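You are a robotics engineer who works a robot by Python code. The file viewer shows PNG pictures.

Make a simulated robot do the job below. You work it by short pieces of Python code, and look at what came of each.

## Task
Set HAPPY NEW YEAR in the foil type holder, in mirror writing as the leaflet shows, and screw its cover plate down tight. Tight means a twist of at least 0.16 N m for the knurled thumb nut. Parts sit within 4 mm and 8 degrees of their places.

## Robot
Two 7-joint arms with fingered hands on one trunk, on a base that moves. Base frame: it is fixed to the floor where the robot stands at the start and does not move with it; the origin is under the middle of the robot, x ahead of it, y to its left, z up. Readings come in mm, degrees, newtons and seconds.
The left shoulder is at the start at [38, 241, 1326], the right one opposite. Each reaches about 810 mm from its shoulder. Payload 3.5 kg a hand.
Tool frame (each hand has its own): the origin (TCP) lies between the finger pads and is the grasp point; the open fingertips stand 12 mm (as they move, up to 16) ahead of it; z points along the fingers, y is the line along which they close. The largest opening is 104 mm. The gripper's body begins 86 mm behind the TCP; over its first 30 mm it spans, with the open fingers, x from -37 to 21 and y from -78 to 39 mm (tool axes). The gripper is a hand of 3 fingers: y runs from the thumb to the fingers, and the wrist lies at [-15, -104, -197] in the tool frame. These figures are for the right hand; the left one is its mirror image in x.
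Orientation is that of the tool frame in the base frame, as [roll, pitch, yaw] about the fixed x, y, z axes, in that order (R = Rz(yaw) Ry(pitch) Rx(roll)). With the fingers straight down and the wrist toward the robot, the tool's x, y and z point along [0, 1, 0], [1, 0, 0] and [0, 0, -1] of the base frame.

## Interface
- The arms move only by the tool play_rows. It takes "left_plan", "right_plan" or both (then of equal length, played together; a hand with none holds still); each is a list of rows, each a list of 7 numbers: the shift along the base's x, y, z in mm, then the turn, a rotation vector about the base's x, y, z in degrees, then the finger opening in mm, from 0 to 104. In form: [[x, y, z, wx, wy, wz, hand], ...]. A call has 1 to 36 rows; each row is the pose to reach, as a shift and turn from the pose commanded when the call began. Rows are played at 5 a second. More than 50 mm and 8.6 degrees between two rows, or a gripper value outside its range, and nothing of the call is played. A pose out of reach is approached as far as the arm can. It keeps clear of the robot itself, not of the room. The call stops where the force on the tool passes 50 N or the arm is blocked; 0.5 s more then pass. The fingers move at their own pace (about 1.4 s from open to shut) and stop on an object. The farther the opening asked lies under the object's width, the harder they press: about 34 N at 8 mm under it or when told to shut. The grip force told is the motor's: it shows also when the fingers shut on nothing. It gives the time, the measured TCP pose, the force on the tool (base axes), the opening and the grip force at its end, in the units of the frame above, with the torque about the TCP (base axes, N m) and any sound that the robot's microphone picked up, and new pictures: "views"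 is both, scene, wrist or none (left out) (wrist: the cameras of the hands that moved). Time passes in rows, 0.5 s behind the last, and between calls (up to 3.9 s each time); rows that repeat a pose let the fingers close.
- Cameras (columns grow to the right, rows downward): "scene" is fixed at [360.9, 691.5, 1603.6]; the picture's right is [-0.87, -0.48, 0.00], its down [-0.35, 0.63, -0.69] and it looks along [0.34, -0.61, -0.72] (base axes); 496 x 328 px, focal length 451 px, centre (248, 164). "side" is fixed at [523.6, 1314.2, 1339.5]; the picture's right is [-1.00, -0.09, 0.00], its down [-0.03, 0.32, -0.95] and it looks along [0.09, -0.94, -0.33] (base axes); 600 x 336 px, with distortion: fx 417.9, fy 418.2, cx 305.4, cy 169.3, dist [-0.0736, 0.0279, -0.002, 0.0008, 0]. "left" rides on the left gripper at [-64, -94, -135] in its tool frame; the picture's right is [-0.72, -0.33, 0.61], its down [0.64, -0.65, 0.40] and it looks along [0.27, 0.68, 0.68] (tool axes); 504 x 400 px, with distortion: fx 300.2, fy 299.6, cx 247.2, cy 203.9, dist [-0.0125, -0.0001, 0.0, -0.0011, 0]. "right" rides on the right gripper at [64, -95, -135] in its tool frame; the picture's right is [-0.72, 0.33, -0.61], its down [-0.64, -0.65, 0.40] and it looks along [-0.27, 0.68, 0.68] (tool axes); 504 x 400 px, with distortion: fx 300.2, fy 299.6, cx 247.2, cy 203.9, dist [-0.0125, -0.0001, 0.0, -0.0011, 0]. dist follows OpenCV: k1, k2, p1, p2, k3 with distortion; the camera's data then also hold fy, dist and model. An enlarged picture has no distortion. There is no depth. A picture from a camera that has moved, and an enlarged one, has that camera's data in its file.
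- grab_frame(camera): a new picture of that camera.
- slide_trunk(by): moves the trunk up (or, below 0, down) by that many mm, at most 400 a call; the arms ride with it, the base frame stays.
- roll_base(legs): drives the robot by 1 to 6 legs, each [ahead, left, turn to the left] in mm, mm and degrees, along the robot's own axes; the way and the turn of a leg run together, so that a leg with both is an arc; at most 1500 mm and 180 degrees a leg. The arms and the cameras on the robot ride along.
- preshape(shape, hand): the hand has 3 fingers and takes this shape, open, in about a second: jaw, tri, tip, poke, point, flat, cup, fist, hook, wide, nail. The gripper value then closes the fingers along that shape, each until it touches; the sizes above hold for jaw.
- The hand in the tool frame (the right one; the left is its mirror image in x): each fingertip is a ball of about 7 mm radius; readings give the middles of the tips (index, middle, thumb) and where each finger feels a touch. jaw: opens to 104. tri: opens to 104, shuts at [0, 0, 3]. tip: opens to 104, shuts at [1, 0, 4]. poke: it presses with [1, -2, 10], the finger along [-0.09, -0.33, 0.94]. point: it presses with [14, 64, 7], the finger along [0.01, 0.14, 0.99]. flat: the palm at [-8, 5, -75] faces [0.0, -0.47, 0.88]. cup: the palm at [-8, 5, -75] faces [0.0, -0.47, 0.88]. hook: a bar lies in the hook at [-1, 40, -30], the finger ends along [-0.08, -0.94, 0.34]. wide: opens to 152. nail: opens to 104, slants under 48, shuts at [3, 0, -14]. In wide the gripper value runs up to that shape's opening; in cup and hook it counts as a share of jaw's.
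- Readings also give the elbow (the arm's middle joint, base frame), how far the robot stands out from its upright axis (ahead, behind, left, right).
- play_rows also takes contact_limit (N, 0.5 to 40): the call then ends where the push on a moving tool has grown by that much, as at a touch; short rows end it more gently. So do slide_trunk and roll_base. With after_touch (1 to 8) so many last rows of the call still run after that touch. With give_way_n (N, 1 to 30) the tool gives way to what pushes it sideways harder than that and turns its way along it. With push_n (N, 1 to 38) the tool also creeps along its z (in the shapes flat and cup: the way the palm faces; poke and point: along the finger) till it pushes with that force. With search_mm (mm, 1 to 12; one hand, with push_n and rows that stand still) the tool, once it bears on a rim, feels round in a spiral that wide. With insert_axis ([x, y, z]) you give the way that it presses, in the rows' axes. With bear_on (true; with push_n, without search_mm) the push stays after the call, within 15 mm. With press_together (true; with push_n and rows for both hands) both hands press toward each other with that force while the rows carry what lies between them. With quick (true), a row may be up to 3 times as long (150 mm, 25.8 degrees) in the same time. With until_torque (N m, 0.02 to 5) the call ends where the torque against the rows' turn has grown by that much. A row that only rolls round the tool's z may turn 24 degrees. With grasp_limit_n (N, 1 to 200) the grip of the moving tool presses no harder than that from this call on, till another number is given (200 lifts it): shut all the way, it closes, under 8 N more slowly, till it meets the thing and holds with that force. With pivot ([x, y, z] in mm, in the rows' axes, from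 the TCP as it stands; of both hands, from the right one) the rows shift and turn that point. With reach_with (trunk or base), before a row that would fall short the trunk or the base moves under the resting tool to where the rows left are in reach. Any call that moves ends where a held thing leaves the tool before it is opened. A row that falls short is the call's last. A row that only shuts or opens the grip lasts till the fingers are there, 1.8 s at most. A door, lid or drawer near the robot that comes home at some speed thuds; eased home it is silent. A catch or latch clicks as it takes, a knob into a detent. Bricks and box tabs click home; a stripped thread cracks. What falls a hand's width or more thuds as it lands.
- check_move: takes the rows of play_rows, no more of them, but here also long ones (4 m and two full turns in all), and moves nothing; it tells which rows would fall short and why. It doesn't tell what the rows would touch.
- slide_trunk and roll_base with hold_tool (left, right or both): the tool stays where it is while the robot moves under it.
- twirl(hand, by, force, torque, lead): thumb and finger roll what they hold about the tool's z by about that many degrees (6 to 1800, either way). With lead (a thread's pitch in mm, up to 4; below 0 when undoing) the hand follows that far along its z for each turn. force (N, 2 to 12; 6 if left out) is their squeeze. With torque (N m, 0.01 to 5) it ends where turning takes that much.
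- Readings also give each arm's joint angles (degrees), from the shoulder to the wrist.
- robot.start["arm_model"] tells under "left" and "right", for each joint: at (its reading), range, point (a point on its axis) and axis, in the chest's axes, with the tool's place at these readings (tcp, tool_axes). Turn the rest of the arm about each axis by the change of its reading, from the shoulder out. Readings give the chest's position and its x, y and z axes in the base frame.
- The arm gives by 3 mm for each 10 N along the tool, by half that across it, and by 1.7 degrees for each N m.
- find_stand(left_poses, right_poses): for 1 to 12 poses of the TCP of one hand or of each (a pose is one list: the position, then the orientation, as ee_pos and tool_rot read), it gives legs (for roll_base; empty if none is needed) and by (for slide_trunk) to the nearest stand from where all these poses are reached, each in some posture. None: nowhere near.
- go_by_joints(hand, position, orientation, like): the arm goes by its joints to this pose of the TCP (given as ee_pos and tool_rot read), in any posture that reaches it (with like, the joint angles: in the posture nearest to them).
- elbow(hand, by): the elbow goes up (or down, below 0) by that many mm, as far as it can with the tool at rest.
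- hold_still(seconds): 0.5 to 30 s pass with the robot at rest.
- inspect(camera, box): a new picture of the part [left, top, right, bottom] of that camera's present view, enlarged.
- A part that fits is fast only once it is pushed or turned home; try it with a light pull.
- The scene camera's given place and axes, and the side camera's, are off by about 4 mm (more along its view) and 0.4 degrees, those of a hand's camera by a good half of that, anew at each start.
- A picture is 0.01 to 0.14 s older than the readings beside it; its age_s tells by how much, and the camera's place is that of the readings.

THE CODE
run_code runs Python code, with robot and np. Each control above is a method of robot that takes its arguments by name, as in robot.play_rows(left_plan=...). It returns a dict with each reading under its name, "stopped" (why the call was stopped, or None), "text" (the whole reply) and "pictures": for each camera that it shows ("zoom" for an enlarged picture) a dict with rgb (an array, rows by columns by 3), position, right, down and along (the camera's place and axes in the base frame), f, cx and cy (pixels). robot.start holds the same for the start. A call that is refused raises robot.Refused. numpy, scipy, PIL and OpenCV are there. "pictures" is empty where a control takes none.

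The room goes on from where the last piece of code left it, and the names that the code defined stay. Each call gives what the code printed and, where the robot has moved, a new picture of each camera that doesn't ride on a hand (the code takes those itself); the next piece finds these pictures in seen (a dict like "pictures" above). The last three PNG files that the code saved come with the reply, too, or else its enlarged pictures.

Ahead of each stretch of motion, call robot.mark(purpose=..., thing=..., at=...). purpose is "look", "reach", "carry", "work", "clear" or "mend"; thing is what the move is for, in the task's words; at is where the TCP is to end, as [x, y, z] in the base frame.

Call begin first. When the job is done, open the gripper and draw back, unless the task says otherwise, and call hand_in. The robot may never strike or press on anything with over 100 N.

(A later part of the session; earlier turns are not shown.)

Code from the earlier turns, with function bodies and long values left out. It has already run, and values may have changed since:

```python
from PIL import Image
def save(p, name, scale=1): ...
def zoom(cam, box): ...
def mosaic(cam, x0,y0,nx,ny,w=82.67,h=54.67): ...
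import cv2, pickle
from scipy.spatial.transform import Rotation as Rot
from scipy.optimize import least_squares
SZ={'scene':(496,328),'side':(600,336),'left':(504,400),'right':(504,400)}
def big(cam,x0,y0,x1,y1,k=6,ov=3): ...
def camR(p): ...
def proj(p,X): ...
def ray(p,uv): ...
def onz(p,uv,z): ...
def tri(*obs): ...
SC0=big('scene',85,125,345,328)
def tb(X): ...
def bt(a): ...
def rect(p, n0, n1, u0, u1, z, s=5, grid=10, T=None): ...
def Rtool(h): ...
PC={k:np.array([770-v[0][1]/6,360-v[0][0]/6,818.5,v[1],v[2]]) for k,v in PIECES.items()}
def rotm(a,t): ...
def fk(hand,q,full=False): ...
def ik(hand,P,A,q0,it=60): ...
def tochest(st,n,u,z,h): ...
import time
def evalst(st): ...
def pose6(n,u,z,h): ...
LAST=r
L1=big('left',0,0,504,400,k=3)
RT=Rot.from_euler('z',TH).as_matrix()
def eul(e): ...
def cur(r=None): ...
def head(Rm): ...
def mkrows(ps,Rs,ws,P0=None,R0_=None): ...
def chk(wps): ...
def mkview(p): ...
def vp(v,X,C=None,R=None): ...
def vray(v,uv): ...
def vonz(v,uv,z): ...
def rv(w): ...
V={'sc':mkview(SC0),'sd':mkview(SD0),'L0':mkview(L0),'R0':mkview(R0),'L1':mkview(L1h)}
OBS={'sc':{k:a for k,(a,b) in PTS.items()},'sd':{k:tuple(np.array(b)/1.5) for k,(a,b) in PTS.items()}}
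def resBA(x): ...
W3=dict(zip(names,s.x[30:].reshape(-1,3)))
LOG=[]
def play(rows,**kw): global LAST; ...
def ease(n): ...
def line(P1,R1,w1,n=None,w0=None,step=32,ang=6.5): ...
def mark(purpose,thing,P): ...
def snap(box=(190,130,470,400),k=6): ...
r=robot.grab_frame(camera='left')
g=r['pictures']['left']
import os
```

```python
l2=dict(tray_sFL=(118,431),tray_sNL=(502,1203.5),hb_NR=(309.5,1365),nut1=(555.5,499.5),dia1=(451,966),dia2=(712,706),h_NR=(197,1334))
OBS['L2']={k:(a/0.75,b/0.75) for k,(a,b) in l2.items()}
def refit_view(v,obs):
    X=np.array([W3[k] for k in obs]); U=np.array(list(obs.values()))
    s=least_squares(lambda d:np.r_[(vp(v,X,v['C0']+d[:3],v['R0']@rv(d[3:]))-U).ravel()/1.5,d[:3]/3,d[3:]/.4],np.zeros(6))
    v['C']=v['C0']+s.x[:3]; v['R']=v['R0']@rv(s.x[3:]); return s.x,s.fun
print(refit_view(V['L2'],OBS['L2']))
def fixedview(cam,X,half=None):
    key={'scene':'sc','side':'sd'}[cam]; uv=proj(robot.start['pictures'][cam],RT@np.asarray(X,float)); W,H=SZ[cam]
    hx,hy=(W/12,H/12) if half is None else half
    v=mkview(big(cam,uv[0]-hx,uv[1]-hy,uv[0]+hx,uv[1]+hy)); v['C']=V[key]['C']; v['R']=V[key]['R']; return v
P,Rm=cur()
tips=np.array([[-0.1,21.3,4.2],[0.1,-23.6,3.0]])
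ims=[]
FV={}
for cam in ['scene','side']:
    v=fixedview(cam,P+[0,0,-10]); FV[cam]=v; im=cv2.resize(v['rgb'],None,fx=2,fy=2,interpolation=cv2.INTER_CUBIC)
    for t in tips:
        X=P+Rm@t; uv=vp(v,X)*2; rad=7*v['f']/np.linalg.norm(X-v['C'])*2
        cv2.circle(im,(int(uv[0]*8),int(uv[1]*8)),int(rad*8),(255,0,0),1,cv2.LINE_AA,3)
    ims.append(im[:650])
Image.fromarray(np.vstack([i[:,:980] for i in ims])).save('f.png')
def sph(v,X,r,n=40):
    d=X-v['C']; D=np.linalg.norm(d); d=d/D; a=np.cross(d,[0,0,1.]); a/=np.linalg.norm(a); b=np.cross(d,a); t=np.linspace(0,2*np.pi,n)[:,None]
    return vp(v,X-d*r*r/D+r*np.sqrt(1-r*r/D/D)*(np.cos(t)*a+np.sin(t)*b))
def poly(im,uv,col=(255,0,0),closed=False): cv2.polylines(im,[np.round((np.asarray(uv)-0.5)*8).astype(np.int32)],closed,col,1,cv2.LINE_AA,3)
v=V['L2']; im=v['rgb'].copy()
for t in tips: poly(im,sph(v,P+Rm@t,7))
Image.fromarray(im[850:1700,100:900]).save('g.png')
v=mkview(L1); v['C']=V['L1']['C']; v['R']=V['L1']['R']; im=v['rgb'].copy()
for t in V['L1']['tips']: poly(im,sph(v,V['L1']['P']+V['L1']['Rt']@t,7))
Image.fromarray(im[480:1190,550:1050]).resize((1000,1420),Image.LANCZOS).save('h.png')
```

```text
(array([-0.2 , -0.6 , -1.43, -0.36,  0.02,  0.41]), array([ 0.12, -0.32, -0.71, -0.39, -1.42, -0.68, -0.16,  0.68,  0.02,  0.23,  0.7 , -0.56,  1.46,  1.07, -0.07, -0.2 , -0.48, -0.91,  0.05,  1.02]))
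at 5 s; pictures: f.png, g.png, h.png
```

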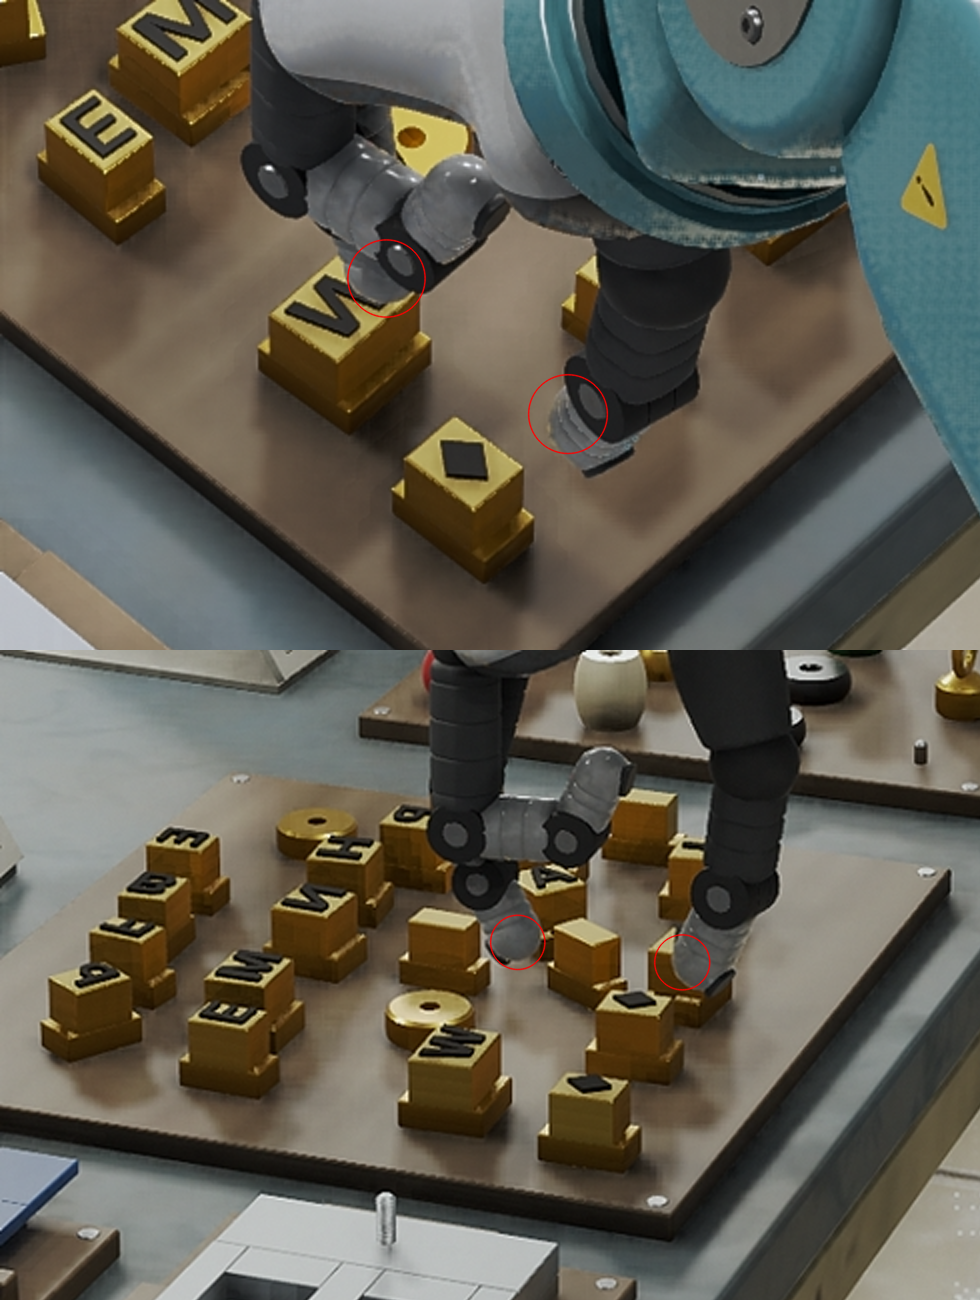

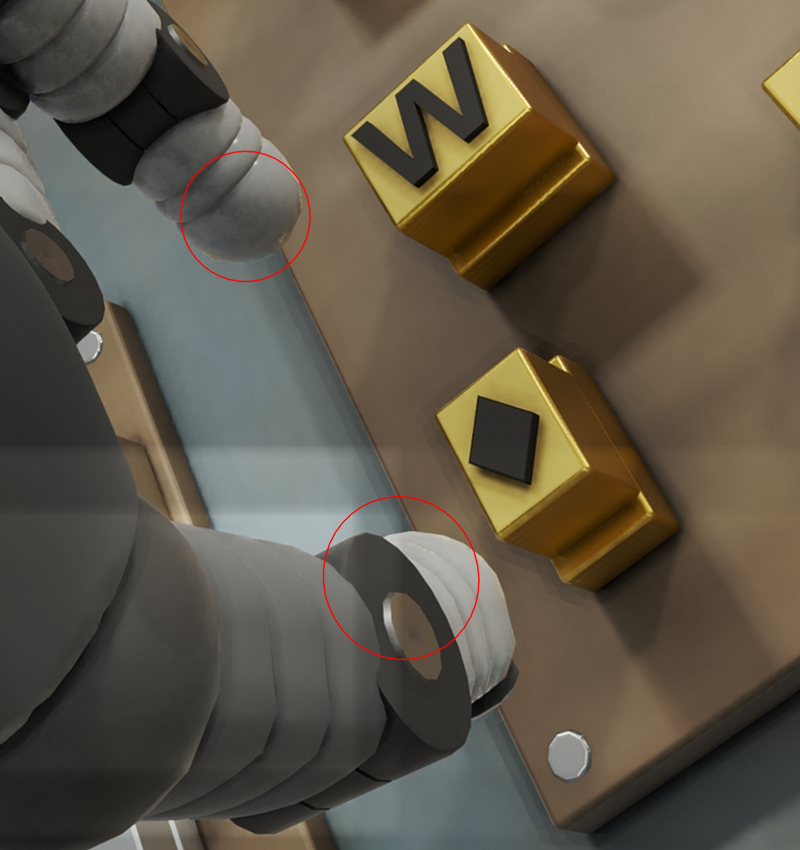

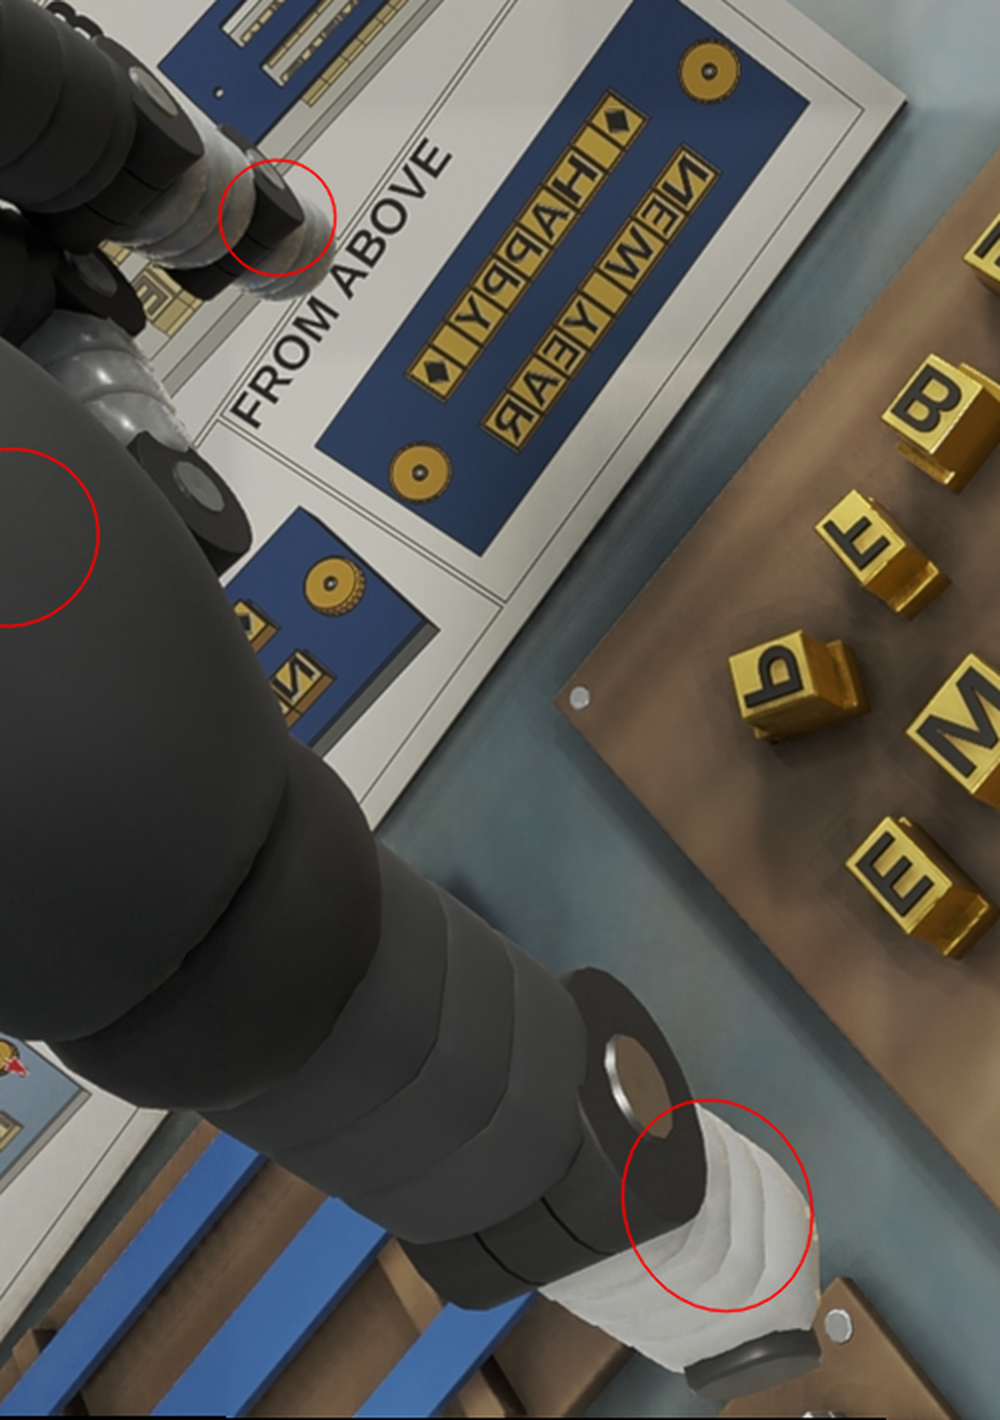

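```python
def still(t=0.5):
    global LAST
    r=robot.hold_still(seconds=t); LAST=r; P,Rm=cur()
    print('still P',P,'h %.2f'%head(Rm),'tilt',np.degrees(Rm[:2,2]),'F',RT.T@np.array(r['left_contact_force']),'w',r['left_grip_width'],'gf',r['left_grasp_force'],r['left_fingertips'])
    return r
r=still()
g=robot.grab_frame(camera='left')['pictures']['left']; print(RT.T@g['position'],V['L2']['C0'])
z=zoom('left',[200,200,326,300]); save(z,'z.png',2)
```

```text
still P [570.24 318.14 851.8 ] h -0.00 tilt [-0.1 -0.2] F [0.24 0.27 0.7 ] w 30.8 gf 0.0 [[-0.9, 23.1, 3.6], [8.5, -4.2, -47.5], [0.6, -24.3, 3.3]]
[476.72 253.46 987.6 ] [476.5  253.91 987.4 ]
at 5 s; pictures: scene, side, z.png
```

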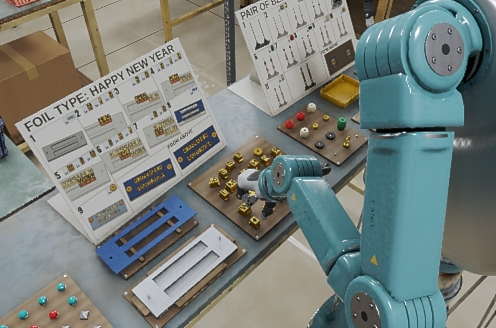

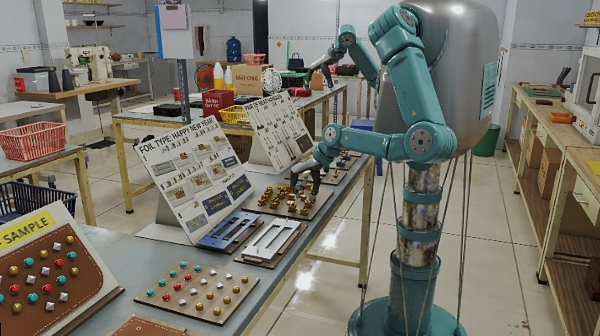

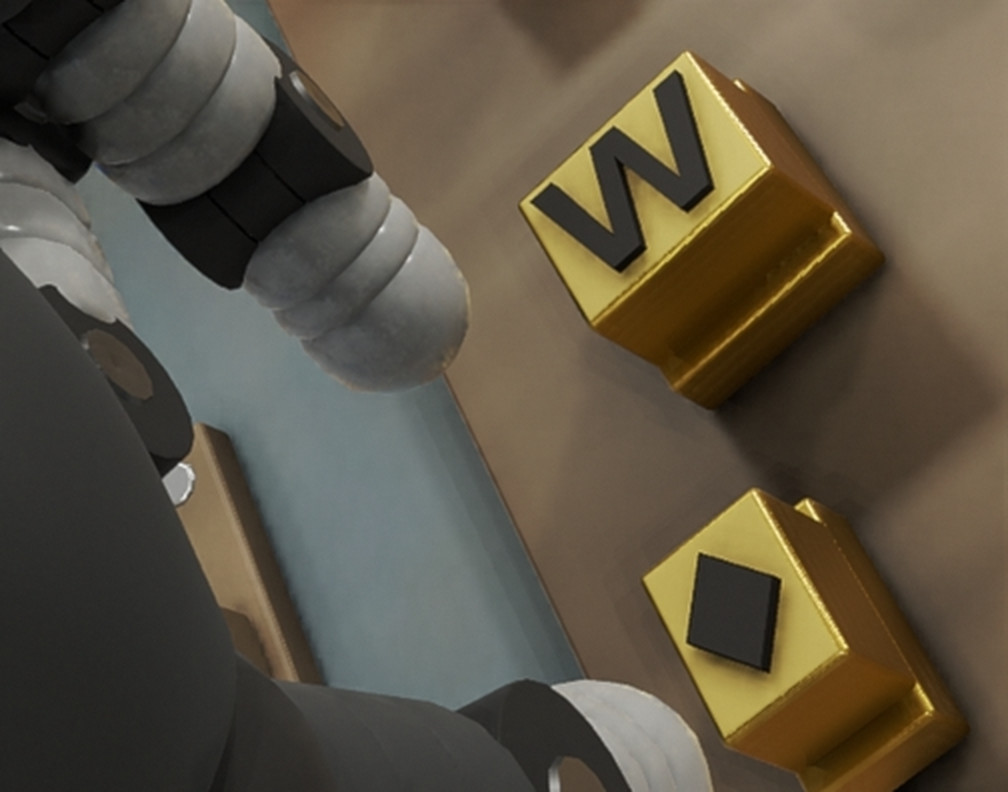

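```python
V['L3']=snap((190,60,504,400))
v=V['L3']; v2=V['L2']
print(v['f'],v['cx'],v['cy'],v2['f'],v2['cx'],v2['cy'])
a=cv2.cvtColor(v['rgb'],cv2.COLOR_RGB2GRAY).astype(np.float32); b=cv2.cvtColor(v2['rgb'],cv2.COLOR_RGB2GRAY).astype(np.float32)
for sl in [(slice(100,700),slice(600,1400)),(slice(800,1500),slice(500,1200))]:
    print(cv2.phaseCorrelate(b[sl],a[sl],cv2.createHanningWindow(a[sl].shape[::-1],cv2.CV_32F)))
v['C']=v2['C'];v['R']=v2['R']
P,Rm=cur(); tips=np.array(LAST['left_fingertips'])[[0,2]]
ims=[]
for cam in ['scene','side']:
    w=fixedview(cam,P+[0,0,-10]); FV[cam]=w; im=cv2.resize(w['rgb'],None,fx=4,fy=4,interpolation=cv2.INTER_CUBIC)
    for t in tips: poly(im,sph(w,P+Rm@t,7)*4)
    c=(vp(w,P+[0,0,-4])*4).astype(int); ims.append(im[c[1]-300:c[1]+300,c[0]-450:c[0]+450]); print(cam,c)
Image.fromarray(np.vstack(ims)).save('f.png')
im=v['rgb'].copy()
for t in tips: poly(im,sph(v,P+Rm@t,7))
Image.fromarray(im[850:1700,100:900]).save('g.png')
```

```text
1756.7 340.6490455296598 856.1556247836621 1756.7 340.6490455296598 856.1556247836621
((4.902778273618992, -1.720922909196588), 0.9914564786275228)
((1.6273557046964697, -0.9555073507802376), 0.9669323157086784)
scene [940 685]
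side [1189  606]
at 5 s; pictures: f.png, g.png
```

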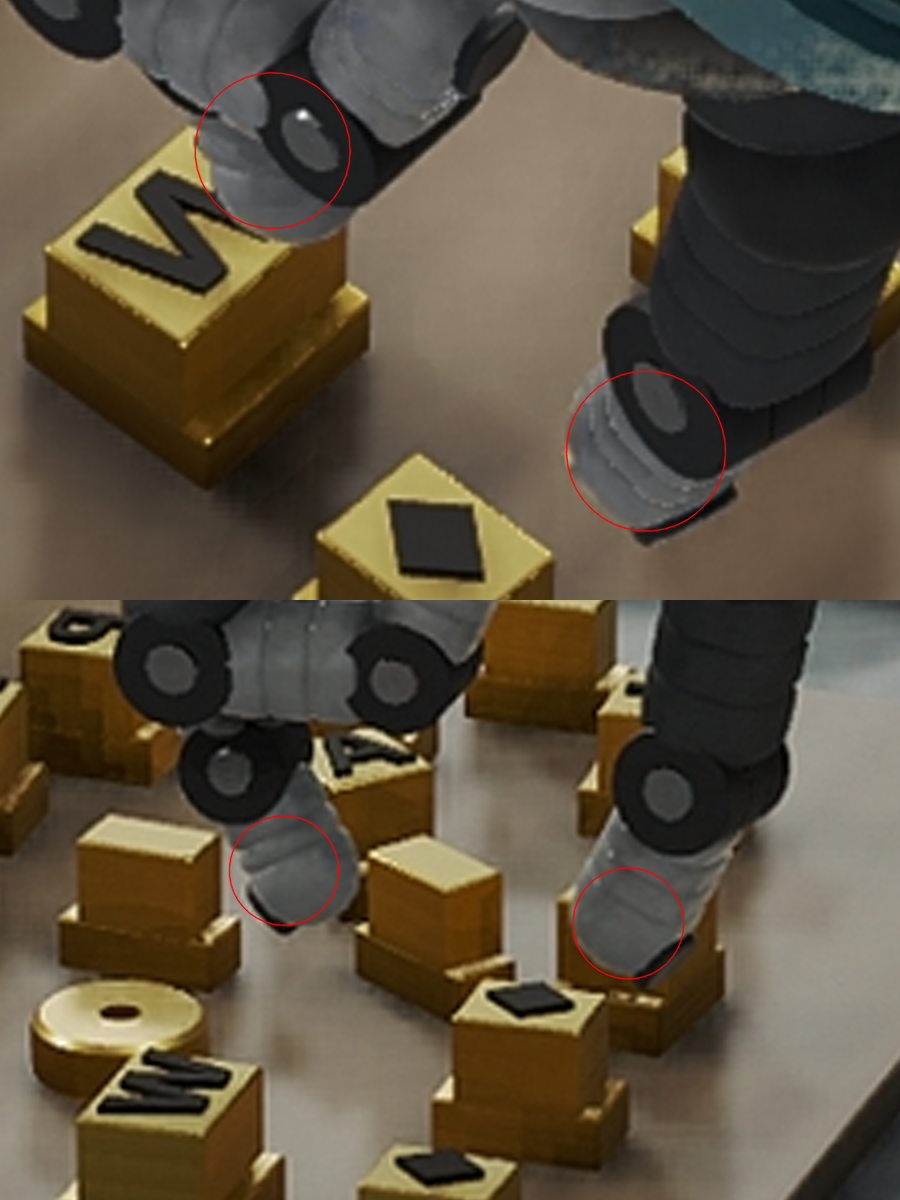

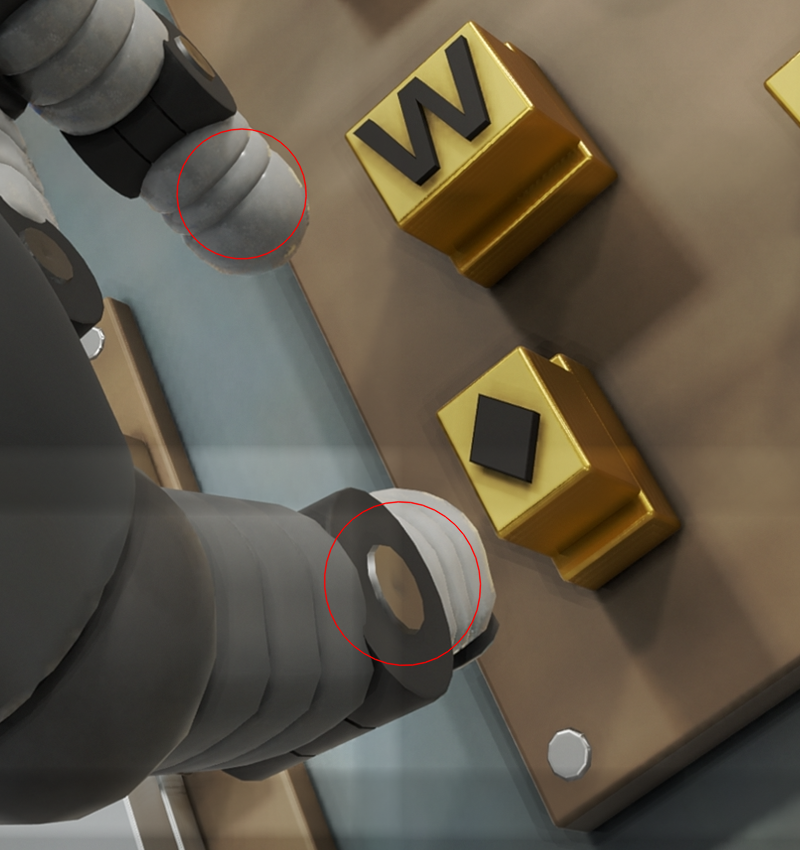

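```python
from scipy.ndimage import map_coordinates, gaussian_filter, gaussian_filter1d
def Rz(h): c,s=np.cos(np.radians(h)),np.sin(np.radians(h)); return np.array([[c,-s,0],[s,c,0],[0,0,1.]])
# local axes of a piece: a = letter-up, b = left, z up from the bottom
def piece_edges(w,D):
    Lb,Lf,Hb,Hf=D; a,f,b=Lb/2,Lf/2,w/2; E=[]
    for s in (-1,1):
        E+=[[[s*a,-b,Hb],[s*a,b,Hb]],[[-a,s*b,Hb],[a,s*b,Hb]],[[s*f,-b,0],[s*f,b,0]],[[-f,s*b,0],[f,s*b,0]],[[s*f,-b,Hf],[s*f,b,Hf]]]
        for t in (-1,1):
            E+=[[[s*a,t*b,Hf],[s*a,t*b,Hb]],[[s*f,t*b,0],[s*f,t*b,Hf]],[[s*a,t*b,Hf],[s*f,t*b,Hf]]]
    return np.array(E,float)
def piece_boxes(w,D):
    Lb,Lf,Hb,Hf=D
    return [(np.array([-Lb/2,-w/2,0]),np.array([Lb/2,w/2,Hb])),(np.array([-Lf/2,-w/2,0]),np.array([Lf/2,w/2,Hf]))]
def hidden(X,C,boxes,eps=0.06):
    # boxes: list of (R,t,lo,hi)
    h=np.zeros(len(X),bool)
    for R_,t,lo,hi in boxes:
        o=(X-t)@R_; d=(C-X)@R_; d=np.where(np.abs(d)<1e-9,1e-9,d)
        t0=(lo+eps-o)/d; t1=(hi-eps-o)/d
        tn=np.minimum(t0,t1).max(1); tf=np.maximum(t0,t1).min(1)
        h|=(tf>np.maximum(tn,0))&(tn<1)
    return h
def prep(v):
    if 'sm' not in v: v['sm']=gaussian_filter(np.sqrt(v['rgb'].astype(np.float32))*16,(0.8,0.8,0))
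    return v['sm']
def measure(v,S,boxes,srch,step=10,mask=None,thr=2.5,trim=0.7):
    im=prep(v); H,W=im.shape[:2]; ei=[];X=[];TT=[]
    for i,(A,B) in enumerate(S):
        if ((np.array([A,B])-v['C'])@v['R'][2]).min()<20: continue
        a,b=vp(v,A),vp(v,B); Lp=np.linalg.norm(b-a); L=np.linalg.norm(B-A)
        if Lp<10 or L<2*trim+.5: continue
        n=int(min(40,max(1,Lp*(1-2*trim/L)//step))); t=trim/L+(1-2*trim/L)*(np.arange(n)+.5)/n
        ei+=[i]*n; X.append(A+(B-A)*t[:,None]); TT+=[(b-a)/Lp]*n
    if not ei: return np.zeros(0,int),np.zeros((0,2)),np.zeros(0)
    ei=np.array(ei); X=np.vstack(X); TT=np.array(TT); U=vp(v,X); m=srch+8
    ok=~hidden(X,v['C'],boxes)&(U[:,0]>m)&(U[:,0]<W-m)&(U[:,1]>m)&(U[:,1]<H-m)
    if mask is not None: ok[ok]&=~mask(X[ok],U[ok])
    ei,U,TT=ei[ok],U[ok],TT[ok]
    if not len(ei): return ei,U,np.zeros(0)
    NN=np.c_[-TT[:,1],TT[:,0]]; o=np.arange(-srch-1,srch+1.01,0.5); al=np.linspace(-3.5,3.5,5)
    G=U[:,None,None,:]+o[None,:,None,None]*NN[:,None,None,:]+al[None,None,:,None]*TT[:,None,None,:]-0.5
    pr=np.stack([map_coordinates(im[...,c],[G[...,1],G[...,0]],order=1).mean(2) for c in range(3)],-1)
    g=np.linalg.norm(pr[:,2:]-pr[:,:-2],axis=-1); oo=o[1:-1]
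    sc=g*(1-0.35*(oo/srch)**2); pk=np.zeros_like(g,bool); pk[:,1:-1]=(g[:,1:-1]>=g[:,2:])&(g[:,1:-1]>=g[:,:-2])
    j=np.argmax(np.where(pk,sc,-1),1); r_=np.arange(len(j)); good=pk[r_,j]&(g[r_,j]>thr); j=np.clip(j,1,len(oo)-2)
    y0,y1,y2=g[r_,j-1],g[r_,j],g[r_,j+1]; d=oo[j]+0.25*(y0-y2)/np.minimum(y0-2*y1+y2,-1e-6)
    return ei[good],(U+d[:,None]*NN)[good],np.clip(y1/12,0.3,1)[good]
def eres(v,S,m,C=None,R=None):
    ei,U,wt=m
    if not len(ei): return np.zeros(0)
    p=vp(v,S,C,R); a=p[ei,0]; t=p[ei,1]-a; t/=np.linalg.norm(t,axis=1)[:,None]
    return ((U-a)[:,0]*t[:,1]-(U-a)[:,1]*t[:,0])*wt
def draw(im,v,S,boxes,col=(255,0,0),s=1):
    for A,B in S:
        X=A+(B-A)*np.linspace(0,1,25)[:,None]; h=hidden(X,v['C'],boxes); U=vp(v,X)*s
        if ((X-v['C'])@v['R'][2]).min()<20: continue
        for i in range(24):
            if not(h[i] or h[i+1]): poly(im,U[i:i+2],col)
# initial pieces from the scene view in the adjusted frame
ZT=789.4; D=np.array([17.3,23.5,20.2,7.0])
PP={}
for k,p in PC.items():
    uv=proj(SC0,bt(p[:3])); X=vonz(V['sc'],uv,809.8); PP[k]=np.array([X[0],X[1],p[3]+0.3,p[4]*1.01])
def pS(p,D,z): return piece_edges(p[3],D)@Rz(p[2]).T+np.array([p[0],p[1],z])
def pB(p,D,z): return [(Rz(p[2]),np.array([p[0],p[1],z]),lo,hi) for lo,hi in piece_boxes(p[3],D)]
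def allB(): return sum([pB(p,D,ZT) for p in PP.values()],[])
im=V['L2']['rgb'].copy(); B=allB()
for p in PP.values(): draw(im,V['L2'],pS(p,D,ZT),B)
Image.fromarray(im[:1600,200:1700]).save('g.png')
```

```text
at 5 s; pictures: g.png
```

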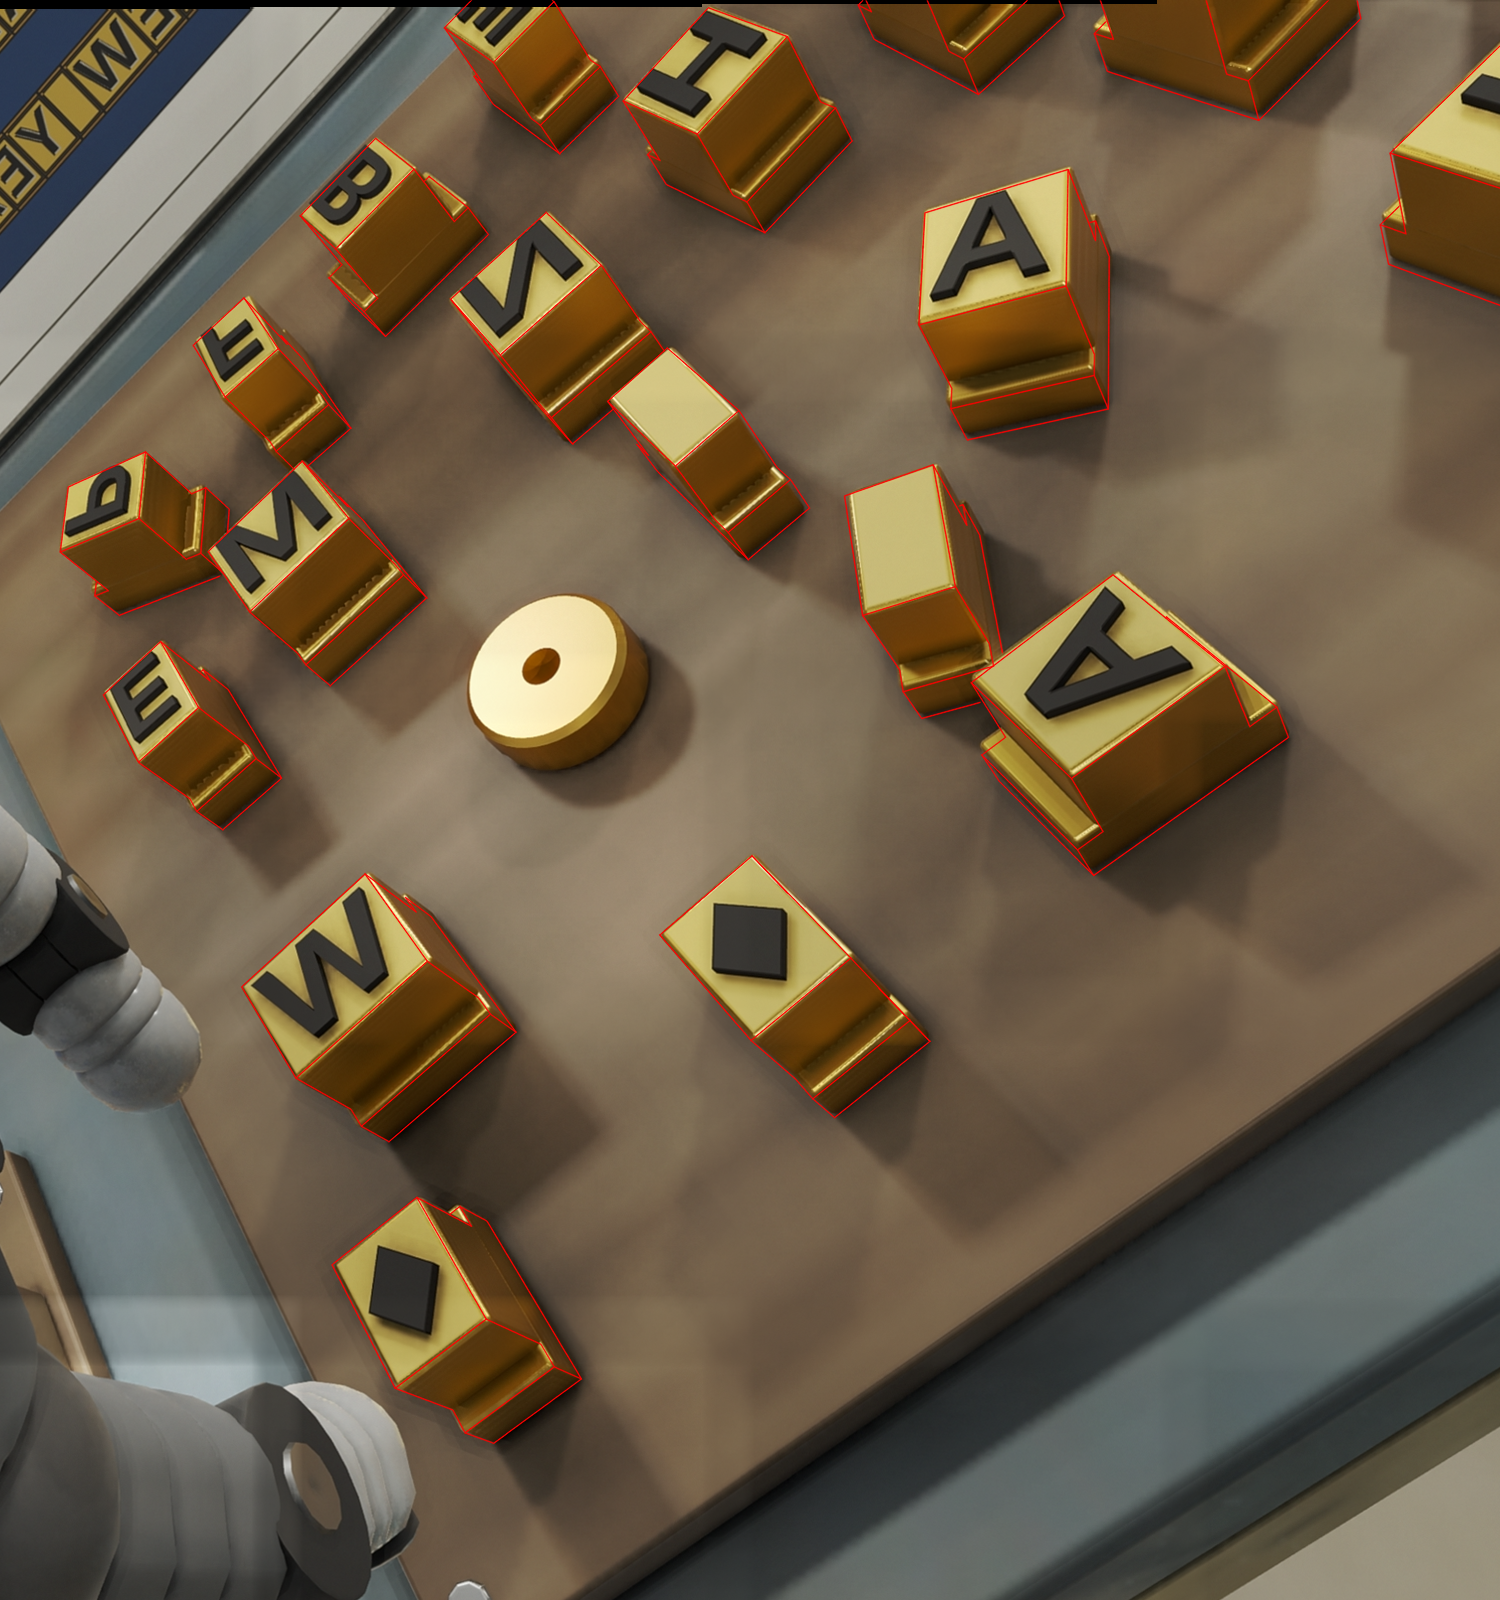

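```python
def rectE(a0,a1,b0,b1,z): return [[[a0,b0,z],[a1,b0,z]],[[a1,b0,z],[a1,b1,z]],[[a1,b1,z],[a0,b1,z]],[[a0,b1,z],[a0,b0,z]]]
def plate_edges(d,outer_bottom=False):
    hl,hw,pc,pw,pl,dep=d; E=rectE(-hw,hw,-hl,hl,0)
    for s in (-1,1): E+=rectE(s*pc-pw,s*pc+pw,-pl,pl,0)
    for s in (-1,1): E+=rectE(s*pc-pw,s*pc+pw,-pl,pl,-dep)
    if outer_bottom: E+=rectE(-hw,hw,-hl,hl,-dep)
    return np.array(E,float)
def plate_boxes(d):
    hl,hw,pc,pw,pl,dep=d; A=np.array
    return [(A([-hw,-hl,-dep]),A([-pc-pw,hl,0])),(A([pc+pw,-hl,-dep]),A([hw,hl,0])),(A([-pc+pw,-hl,-dep]),A([pc-pw,hl,0])),(A([-hw,-hl,-dep]),A([hw,-pl,0])),(A([-hw,pl,-dep]),A([hw,hl,0]))]
def hS(p,d,ob=False): return plate_edges(d,ob)@Rz(p[3]).T+p[:3]
def hB(p,d): return [(Rz(p[3]),p[:3],lo,hi) for lo,hi in plate_boxes(d)]
HP=np.array([591.8,497.2,800.95,0.3]); HD=np.array([107.3,39.8,17.9,12.35,65.7,7.0])
CP=np.array([721.0,498.3,802.3,0.3]); CD=np.array([107.6,39.8,17.9,10.1,66.8,4.0])
def polymask(*polys):
    def m(X,U):
        return np.array([any(cv2.pointPolygonTest(np.float32(p),(float(u[0]),float(u[1])),False)>=0 for p in polys) for u in U],bool)
    return m
MASK={'sc':None,'sd':None,'R0':None,'L0':polymask([(0,920),(130,960),(260,1050),(350,1150),(350,1200),(0,1200)]),'L1':polymask([(0,1090),(300,1230),(420,1450),(420,1660),(0,1660)]),
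 'L2':polymask(np.array([(0,460),(310,770),(300,840),(170,860),(220,1020),(460,1030),(470,1180),(280,1275),(0,1290)])/0.75)}
keys=list(PP); vn=['sc','sd','L0','R0','L1','L2']
sig={'sc':(4,.4),'sd':(4,.4),'R0':(2.4,.3)}
def unpack(x):
    i=0; cams={}
    for k in vn: cams[k]=(V[k]['C0']+x[i:i+3],V[k]['R0']@rv(x[i+3:i+6])); i+=6
    pp=x[i:i+4*len(keys)].reshape(-1,4); i+=4*len(keys)
    return cams,pp,x[i:i+4],x[i+4],x[i+5:i+9],x[i+9:i+15],x[i+15:i+19],x[i+19:i+25],x[i+25:i+31]
def allS(pp,D,ZT,HP,HD,CP,CD): return np.vstack([pS(p,D,ZT) for p in pp]+[hS(HP,HD),hS(CP,CD,True)])
def camd(v): return np.r_[v['C']-v['C0'],np.degrees(cv2.Rodrigues(v['R0'].T@v['R'])[0].ravel())]
x=np.r_[np.concatenate([camd(V[k]) for k in vn]),np.array([PP[k] for k in keys]).ravel(),D,ZT,HP,HD,CP,CD,np.zeros(6)]
def resG(x):
    cams,pp,D_,ZT_,HP_,HD_,CP_,CD_,he=unpack(x); S=allS(pp,D_,ZT_,HP_,HD_,CP_,CD_); out=[]
    for i,k in enumerate(vn):
        out.append(eres(V[k],S,MS[k],*cams[k])/1.0); d=x[6*i:6*i+6]
        if k in sig: out+=[d[:3]/sig[k][0]*3,d[3:]/sig[k][1]*3]
        else:
            Rt=V[k]['Rt']; sp=2.5 if k=='L0' else 0.5
            out+=[(d[:3]-Rt@he[:3])/np.array([sp,sp,0.5])*3,(d[3:]-Rt@he[3:])/np.array([.15,.15,.15 if k!='L0' else .3])*3]
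    out+=[he[:3]/2.4*3,he[3:]/.25*3]
    return np.concatenate(out)
t=time.time()
for srch in (5,3):
    cams,pp,D,ZT,HP,HD,CP,CD,HE=unpack(x); S=allS(pp,D,ZT,HP,HD,CP,CD); B=sum([pB(p,D,ZT) for p in pp],[])+hB(HP,HD)+hB(CP,CD)
    MS={}
    for k in vn:
        V[k]['C'],V[k]['R']=cams[k]; MS[k]=measure(V[k],S,B,srch if k not in('sc','sd') else srch-1,step=14,mask=MASK[k])
    s=least_squares(resG,x,loss='cauchy',f_scale=1.0,x_scale='jac',max_nfev=15); x=s.x
    print(srch,len(s.fun),np.median(np.abs(s.fun)),time.time()-t)
cams,pp,D,ZT,HP,HD,CP,CD,HE=[np.copy(a) if not isinstance(a,dict) else a for a in unpack(x)]; ZT=float(ZT)
for i,k in enumerate(vn): V[k]['C'],V[k]['R']=cams[k]; print(k,x[6*i:6*i+6])
for k,p in zip(keys,pp): PP[k]=p.copy(); print(k,p)
print(D,ZT,HP,HD,CP,CD,HE)
B=allB()+hB(HP,HD)+hB(CP,CD); S=allS(pp,D,ZT,HP,HD,CP,CD)
im=V['L0']['rgb'].copy(); draw(im,V['L0'],S,B); Image.fromarray(im[300:1150,:1100]).resize((1650,1275),Image.LANCZOS).save('g.png')
```

```text
5 5643 0.2956169923012908 10.66272521018982
3 5624 0.26903969438742337 15.898338794708252
sc [-3.15 -1.42  4.65  0.3   0.03 -0.12]
sd [ 0.08 -1.73 -0.06 -0.08 -0.1   0.01]
L0 [ 0.55 -0.25 -1.4  -0.46 -0.12  0.25]
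R0 [-0.17 -0.11  1.57 -0.11  0.05 -0.16]
L1 [-0.14  2.18 -1.45 -0.15 -0.01  0.27]
L2 [ 0.04 -0.36 -1.48 -0.38 -0.09  0.45]
P1 [ 723.62  299.04 -121.12   14.02]
F [728.72 265.21 172.68  11.85]
B [735.45 234.15 -88.08  14.47]
E1 [742.99 199.13   0.3   12.89]
E2 [677.73 309.34 178.36  12.64]
M [685.68 278.54   1.03  20.15]
N [688.78 227.45  -3.58  18.51]
H [695.79 189.67   5.64  17.49]
P2 [686.38 158.79   0.27  14.31]
R [686.65 118.75   0.76  16.06]
S1 [649.51 226.72  -3.39   9.85]
A1 [633.43 189.24 -39.75  16.63]
Y1 [650.82 146.68 187.13  15.63]
S2 [629.76 118.47   0.06  10.02]
W [613.93 306.31   2.82  23.28]
S3 [608.94 221.16 -30.85  10.  ]
Y2 [598.97 151.95 186.63  15.57]
D1 [571.67 317.72   0.99  13.36]
D2 [579.52 263.2    3.15  13.6 ]
A2 [580.   219.07  87.27  16.37]
[17.42 23.48 19.46  7.2 ] 789.5078228323322 [591.64 497.55 801.13   0.35] [107.76  39.91  17.97  12.44  65.47   7.68] [721.43 498.42 802.18   0.32] [107.76  39.88  17.96  10.06  66.68   3.73] [ 0.39  0.13  4.85 -0.06 -0.15 -0.27]
at 5 s; pictures: g.png
```

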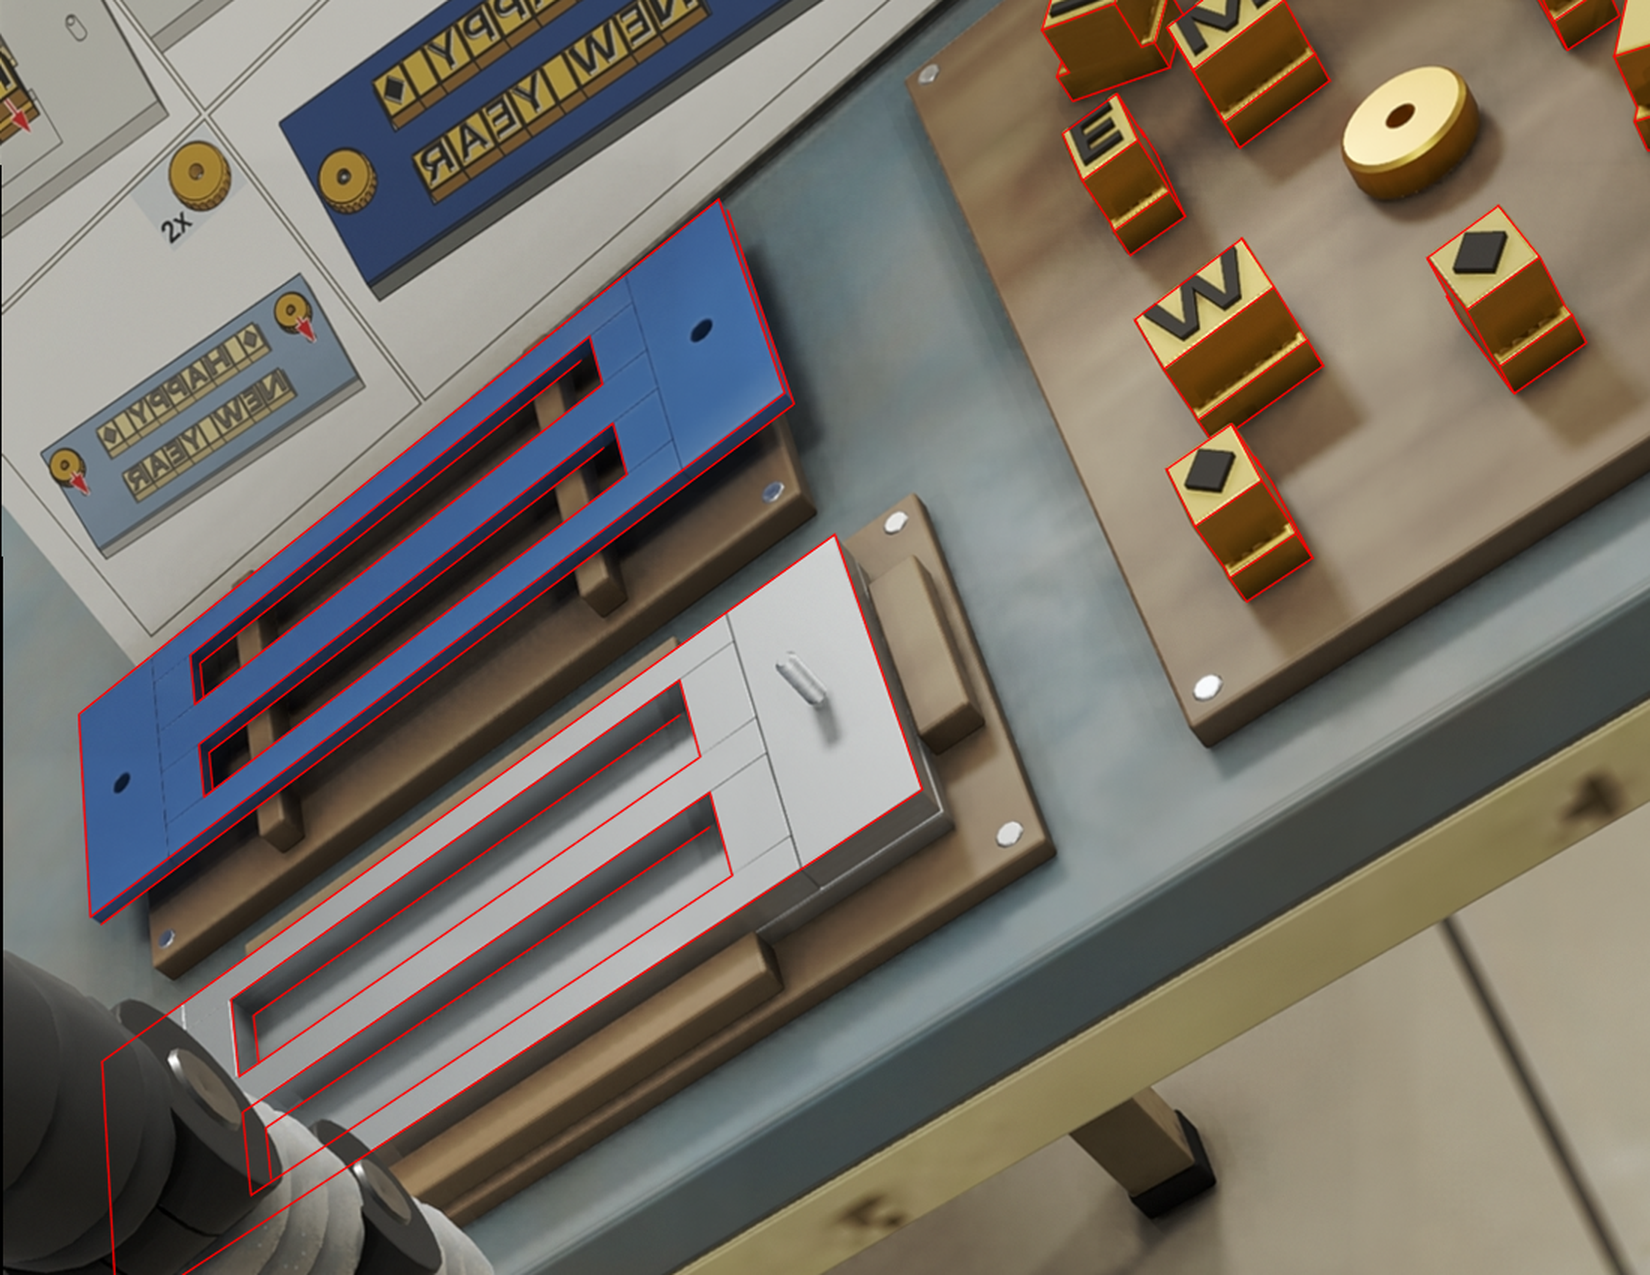

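```python
def finger_spheres(w):
    return [(np.array([-0.5,w/2+8,3.6]),8),(np.array([-0.5,w/2+10.5,-3]),7.5),(np.array([-0.5,w/2+13.5,-10]),8),(np.array([0.3,-w/2-8.5,3.3]),8.5),(np.array([0.3,-w/2-12.5,-4]),8.5),(np.array([0.3,-w/2-17,-13]),10)]
def clearance(P,h,w,others):
    best=(99,None)
    for k in others:
        for R_,t,lo,hi in pB(PP[k],D,ZT):
            for j,(c,r_) in enumerate(finger_spheres(w)):
                o=(P+Rtool(h)@c-t)@R_; d=np.linalg.norm(o-np.clip(o,lo,hi+[0,0,0.5]))-r_
                if d<best[0]: best=(round(d,1),k,j)
    return best
ROW1=['D1','S1','H','A2','P2','P1','Y1','S2','D2']; ROW2=['N','E1','W','S3','Y2','E2','A1','R']
HPICK={k:PP[k][2] for k in PP}
for k in ['Y1','Y2','E2']: HPICK[k]=PP[k][2]-360
HPICK['A2']=PP['A2'][2]-180
left=list(PP)
for k in ROW1+ROW2:
    left.remove(k); P=np.array([PP[k][0],PP[k][1],ZT+19.2])
    print(k,round(HPICK[k],1),[clearance(P,HPICK[k],w,left) for w in (23,26,30)])
ONTRAY=list(PP)
def fitcam(v,S,B,mask=None,srchs=(14,6,3),prior=(2.0,0.4),C=None,R=None,step=14):
    C0,R0_=v['C'].copy(),v['R'].copy(); d=np.zeros(6)
    for sr in srchs:
        m=measure(v,S,B,sr,step=step,mask=mask)
        fs=max(1,sr/4)
        def f(d):
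            e=eres(v,S,m,C0+d[:3],R0_@rv(d[3:])); e=np.sign(e)*fs*np.sqrt(np.log1p((e/fs)**2))
            return np.r_[e,d[:3]/prior[0],d[3:]/prior[1]]
        d=least_squares(f,d,method='lm').x; v['C'],v['R']=C0+d[:3],R0_@rv(d[3:])
    e=eres(v,S,m); v['m']=m
    return d,len(e),float(np.median(np.abs(e))),float(np.mean(np.abs(e)<1.2))
def world(skip=()):
    ks=[k for k in ONTRAY if k not in skip]
    S=[pS(PP[k],D,ZT) for k in ks]+[hS(HP,HD)]; B=sum([pB(PP[k],D,ZT) for k in ks],[])+hB(HP,HD)
    for k,p in PLACED.items():
        if k not in skip: S.append(pS(p,D,ZF)); B+=pB(p,D,ZF)
    if CP is not None: S.append(hS(CP,CD,True)); B+=hB(CP,CD)
    return np.vstack(S),B
PLACED={}; ZF=HP[2]-HD[5]
v=V['L3']; v['C'],v['R']=V['L2']['C'].copy(),V['L2']['R'].copy()
print(fitcam(v,*world(),mask=MASK['L2']),camd(v))
MC=v['Rt'].T@(v['C']-v['P']); MR=v['R']@v['Rt']; print(MC,MR)
def toolpose(v): Rt=v['R'].T@MR; return v['C']-Rt@MC,Rt
def initview(v):
    v['C']=v['P']+v['Rt']@MC; v['R']=MR@v['Rt'].T
mark('reach','first diamond type piece',[572.5,317.7,808.9])
r=play(line(np.array([572.5,317.7,809.2]),Rtool(1.0),26,n=3,w0=32),contact_limit=6)
v=snap((190,170,400,370)); initview(v); V['L4']=v
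im=v['rgb'].copy(); draw(im,v,*world()); Image.fromarray(im).save('g.png')
print(r['left_fingertips'])
```

```text
D1 1.0 [(np.float64(3.7), 'W', 1), (np.float64(2.2), 'W', 1), (np.float64(0.3), 'W', 1)]
S1 -3.4 [(np.float64(1.2), 'N', 1), (np.float64(-0.2), 'N', 1), (np.float64(-2.1), 'N', 1)]
H 5.6 [(np.float64(8.5), 'E1', 2), (np.float64(7.2), 'E1', 2), (np.float64(5.7), 'E1', 2)]
A2 -92.7 [(np.float64(5.2), 'D2', 5), (np.float64(3.9), 'D2', 4), (np.float64(2.0), 'D2', 4)]
P2 0.3 [(np.float64(-2.4), 'Y1', 4), (np.float64(-3.2), 'Y1', 4), (np.float64(-3.8), 'Y1', 4)]
P1 -121.1 [(np.float64(4.9), 'F', 1), (np.float64(4.5), 'F', 0), (np.float64(4.1), 'F', 0)]
Y1 -172.9 [(np.float64(11.8), 'Y2', 2), (np.float64(10.5), 'Y2', 2), (np.float64(8.8), 'Y2', 2)]
S2 0.1 [(np.float64(17.0), 'R', 2), (np.float64(15.6), 'R', 2), (np.float64(13.7), 'R', 2)]
D2 3.2 [(np.float64(23.2), 'W', 0), (np.float64(22.9), 'W', 0), (np.float64(22.5), 'W', 0)]
N -3.6 [(np.float64(9.4), 'B', 2), (np.float64(8.2), 'B', 2), (np.float64(6.6), 'B', 2)]
E1 0.3 [(np.float64(16.4), 'B', 3), (np.float64(16.8), 'B', 3), (np.float64(17.4), 'B', 3)]
W 2.8 [(np.float64(23.4), 'E2', 2), (np.float64(22.0), 'E2', 2), (np.float64(20.1), 'E2', 2)]
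S3 -30.8 [(np.float64(2.1), 'A1', 1), (np.float64(0.9), 'A1', 1), (np.float64(-0.5), 'A1', 1)]
Y2 -173.4 [(np.float64(16.6), 'A1', 5), (np.float64(16.0), 'A1', 5), (np.float64(15.4), 'A1', 5)]
E2 -181.6 [(np.float64(11.5), 'M', 3), (np.float64(11.8), 'M', 3), (np.float64(12.3), 'M', 3)]
A1 -39.8 [(np.float64(45.6), 'R', 2), (np.float64(44.2), 'R', 2), (np.float64(42.4), 'R', 2)]
R 0.8 [(np.float64(98.4), 'B', 0), (np.float64(98.0), 'B', 0), (np.float64(97.6), 'B', 0)]
(array([ 0.18, -0.21, -0.03, -0.02,  0.  , -0.24]), 1071, 0.4802134017892932, 0.803921568627451) [-0.01 -0.11 -1.71 -0.37 -0.1   0.22]
[ -65.26  -93.76 -133.7 ] [[-0.71 -0.33  0.62]
 [ 0.65 -0.65  0.4 ]
 [ 0.27  0.68  0.68]]
t 7.6 stop None P [573.9 318.  807.8] h 1.00 tilt [0.2 0.2] F [-0.84 -0.33 -0.7 ] w 25.8 gf 0.0
[[0.2, 20.8, 4.3], [8.5, -4.2, -47.5], [0.8, -22.1, 2.9]]
at 8 s; pictures: scene, side, g.png
```

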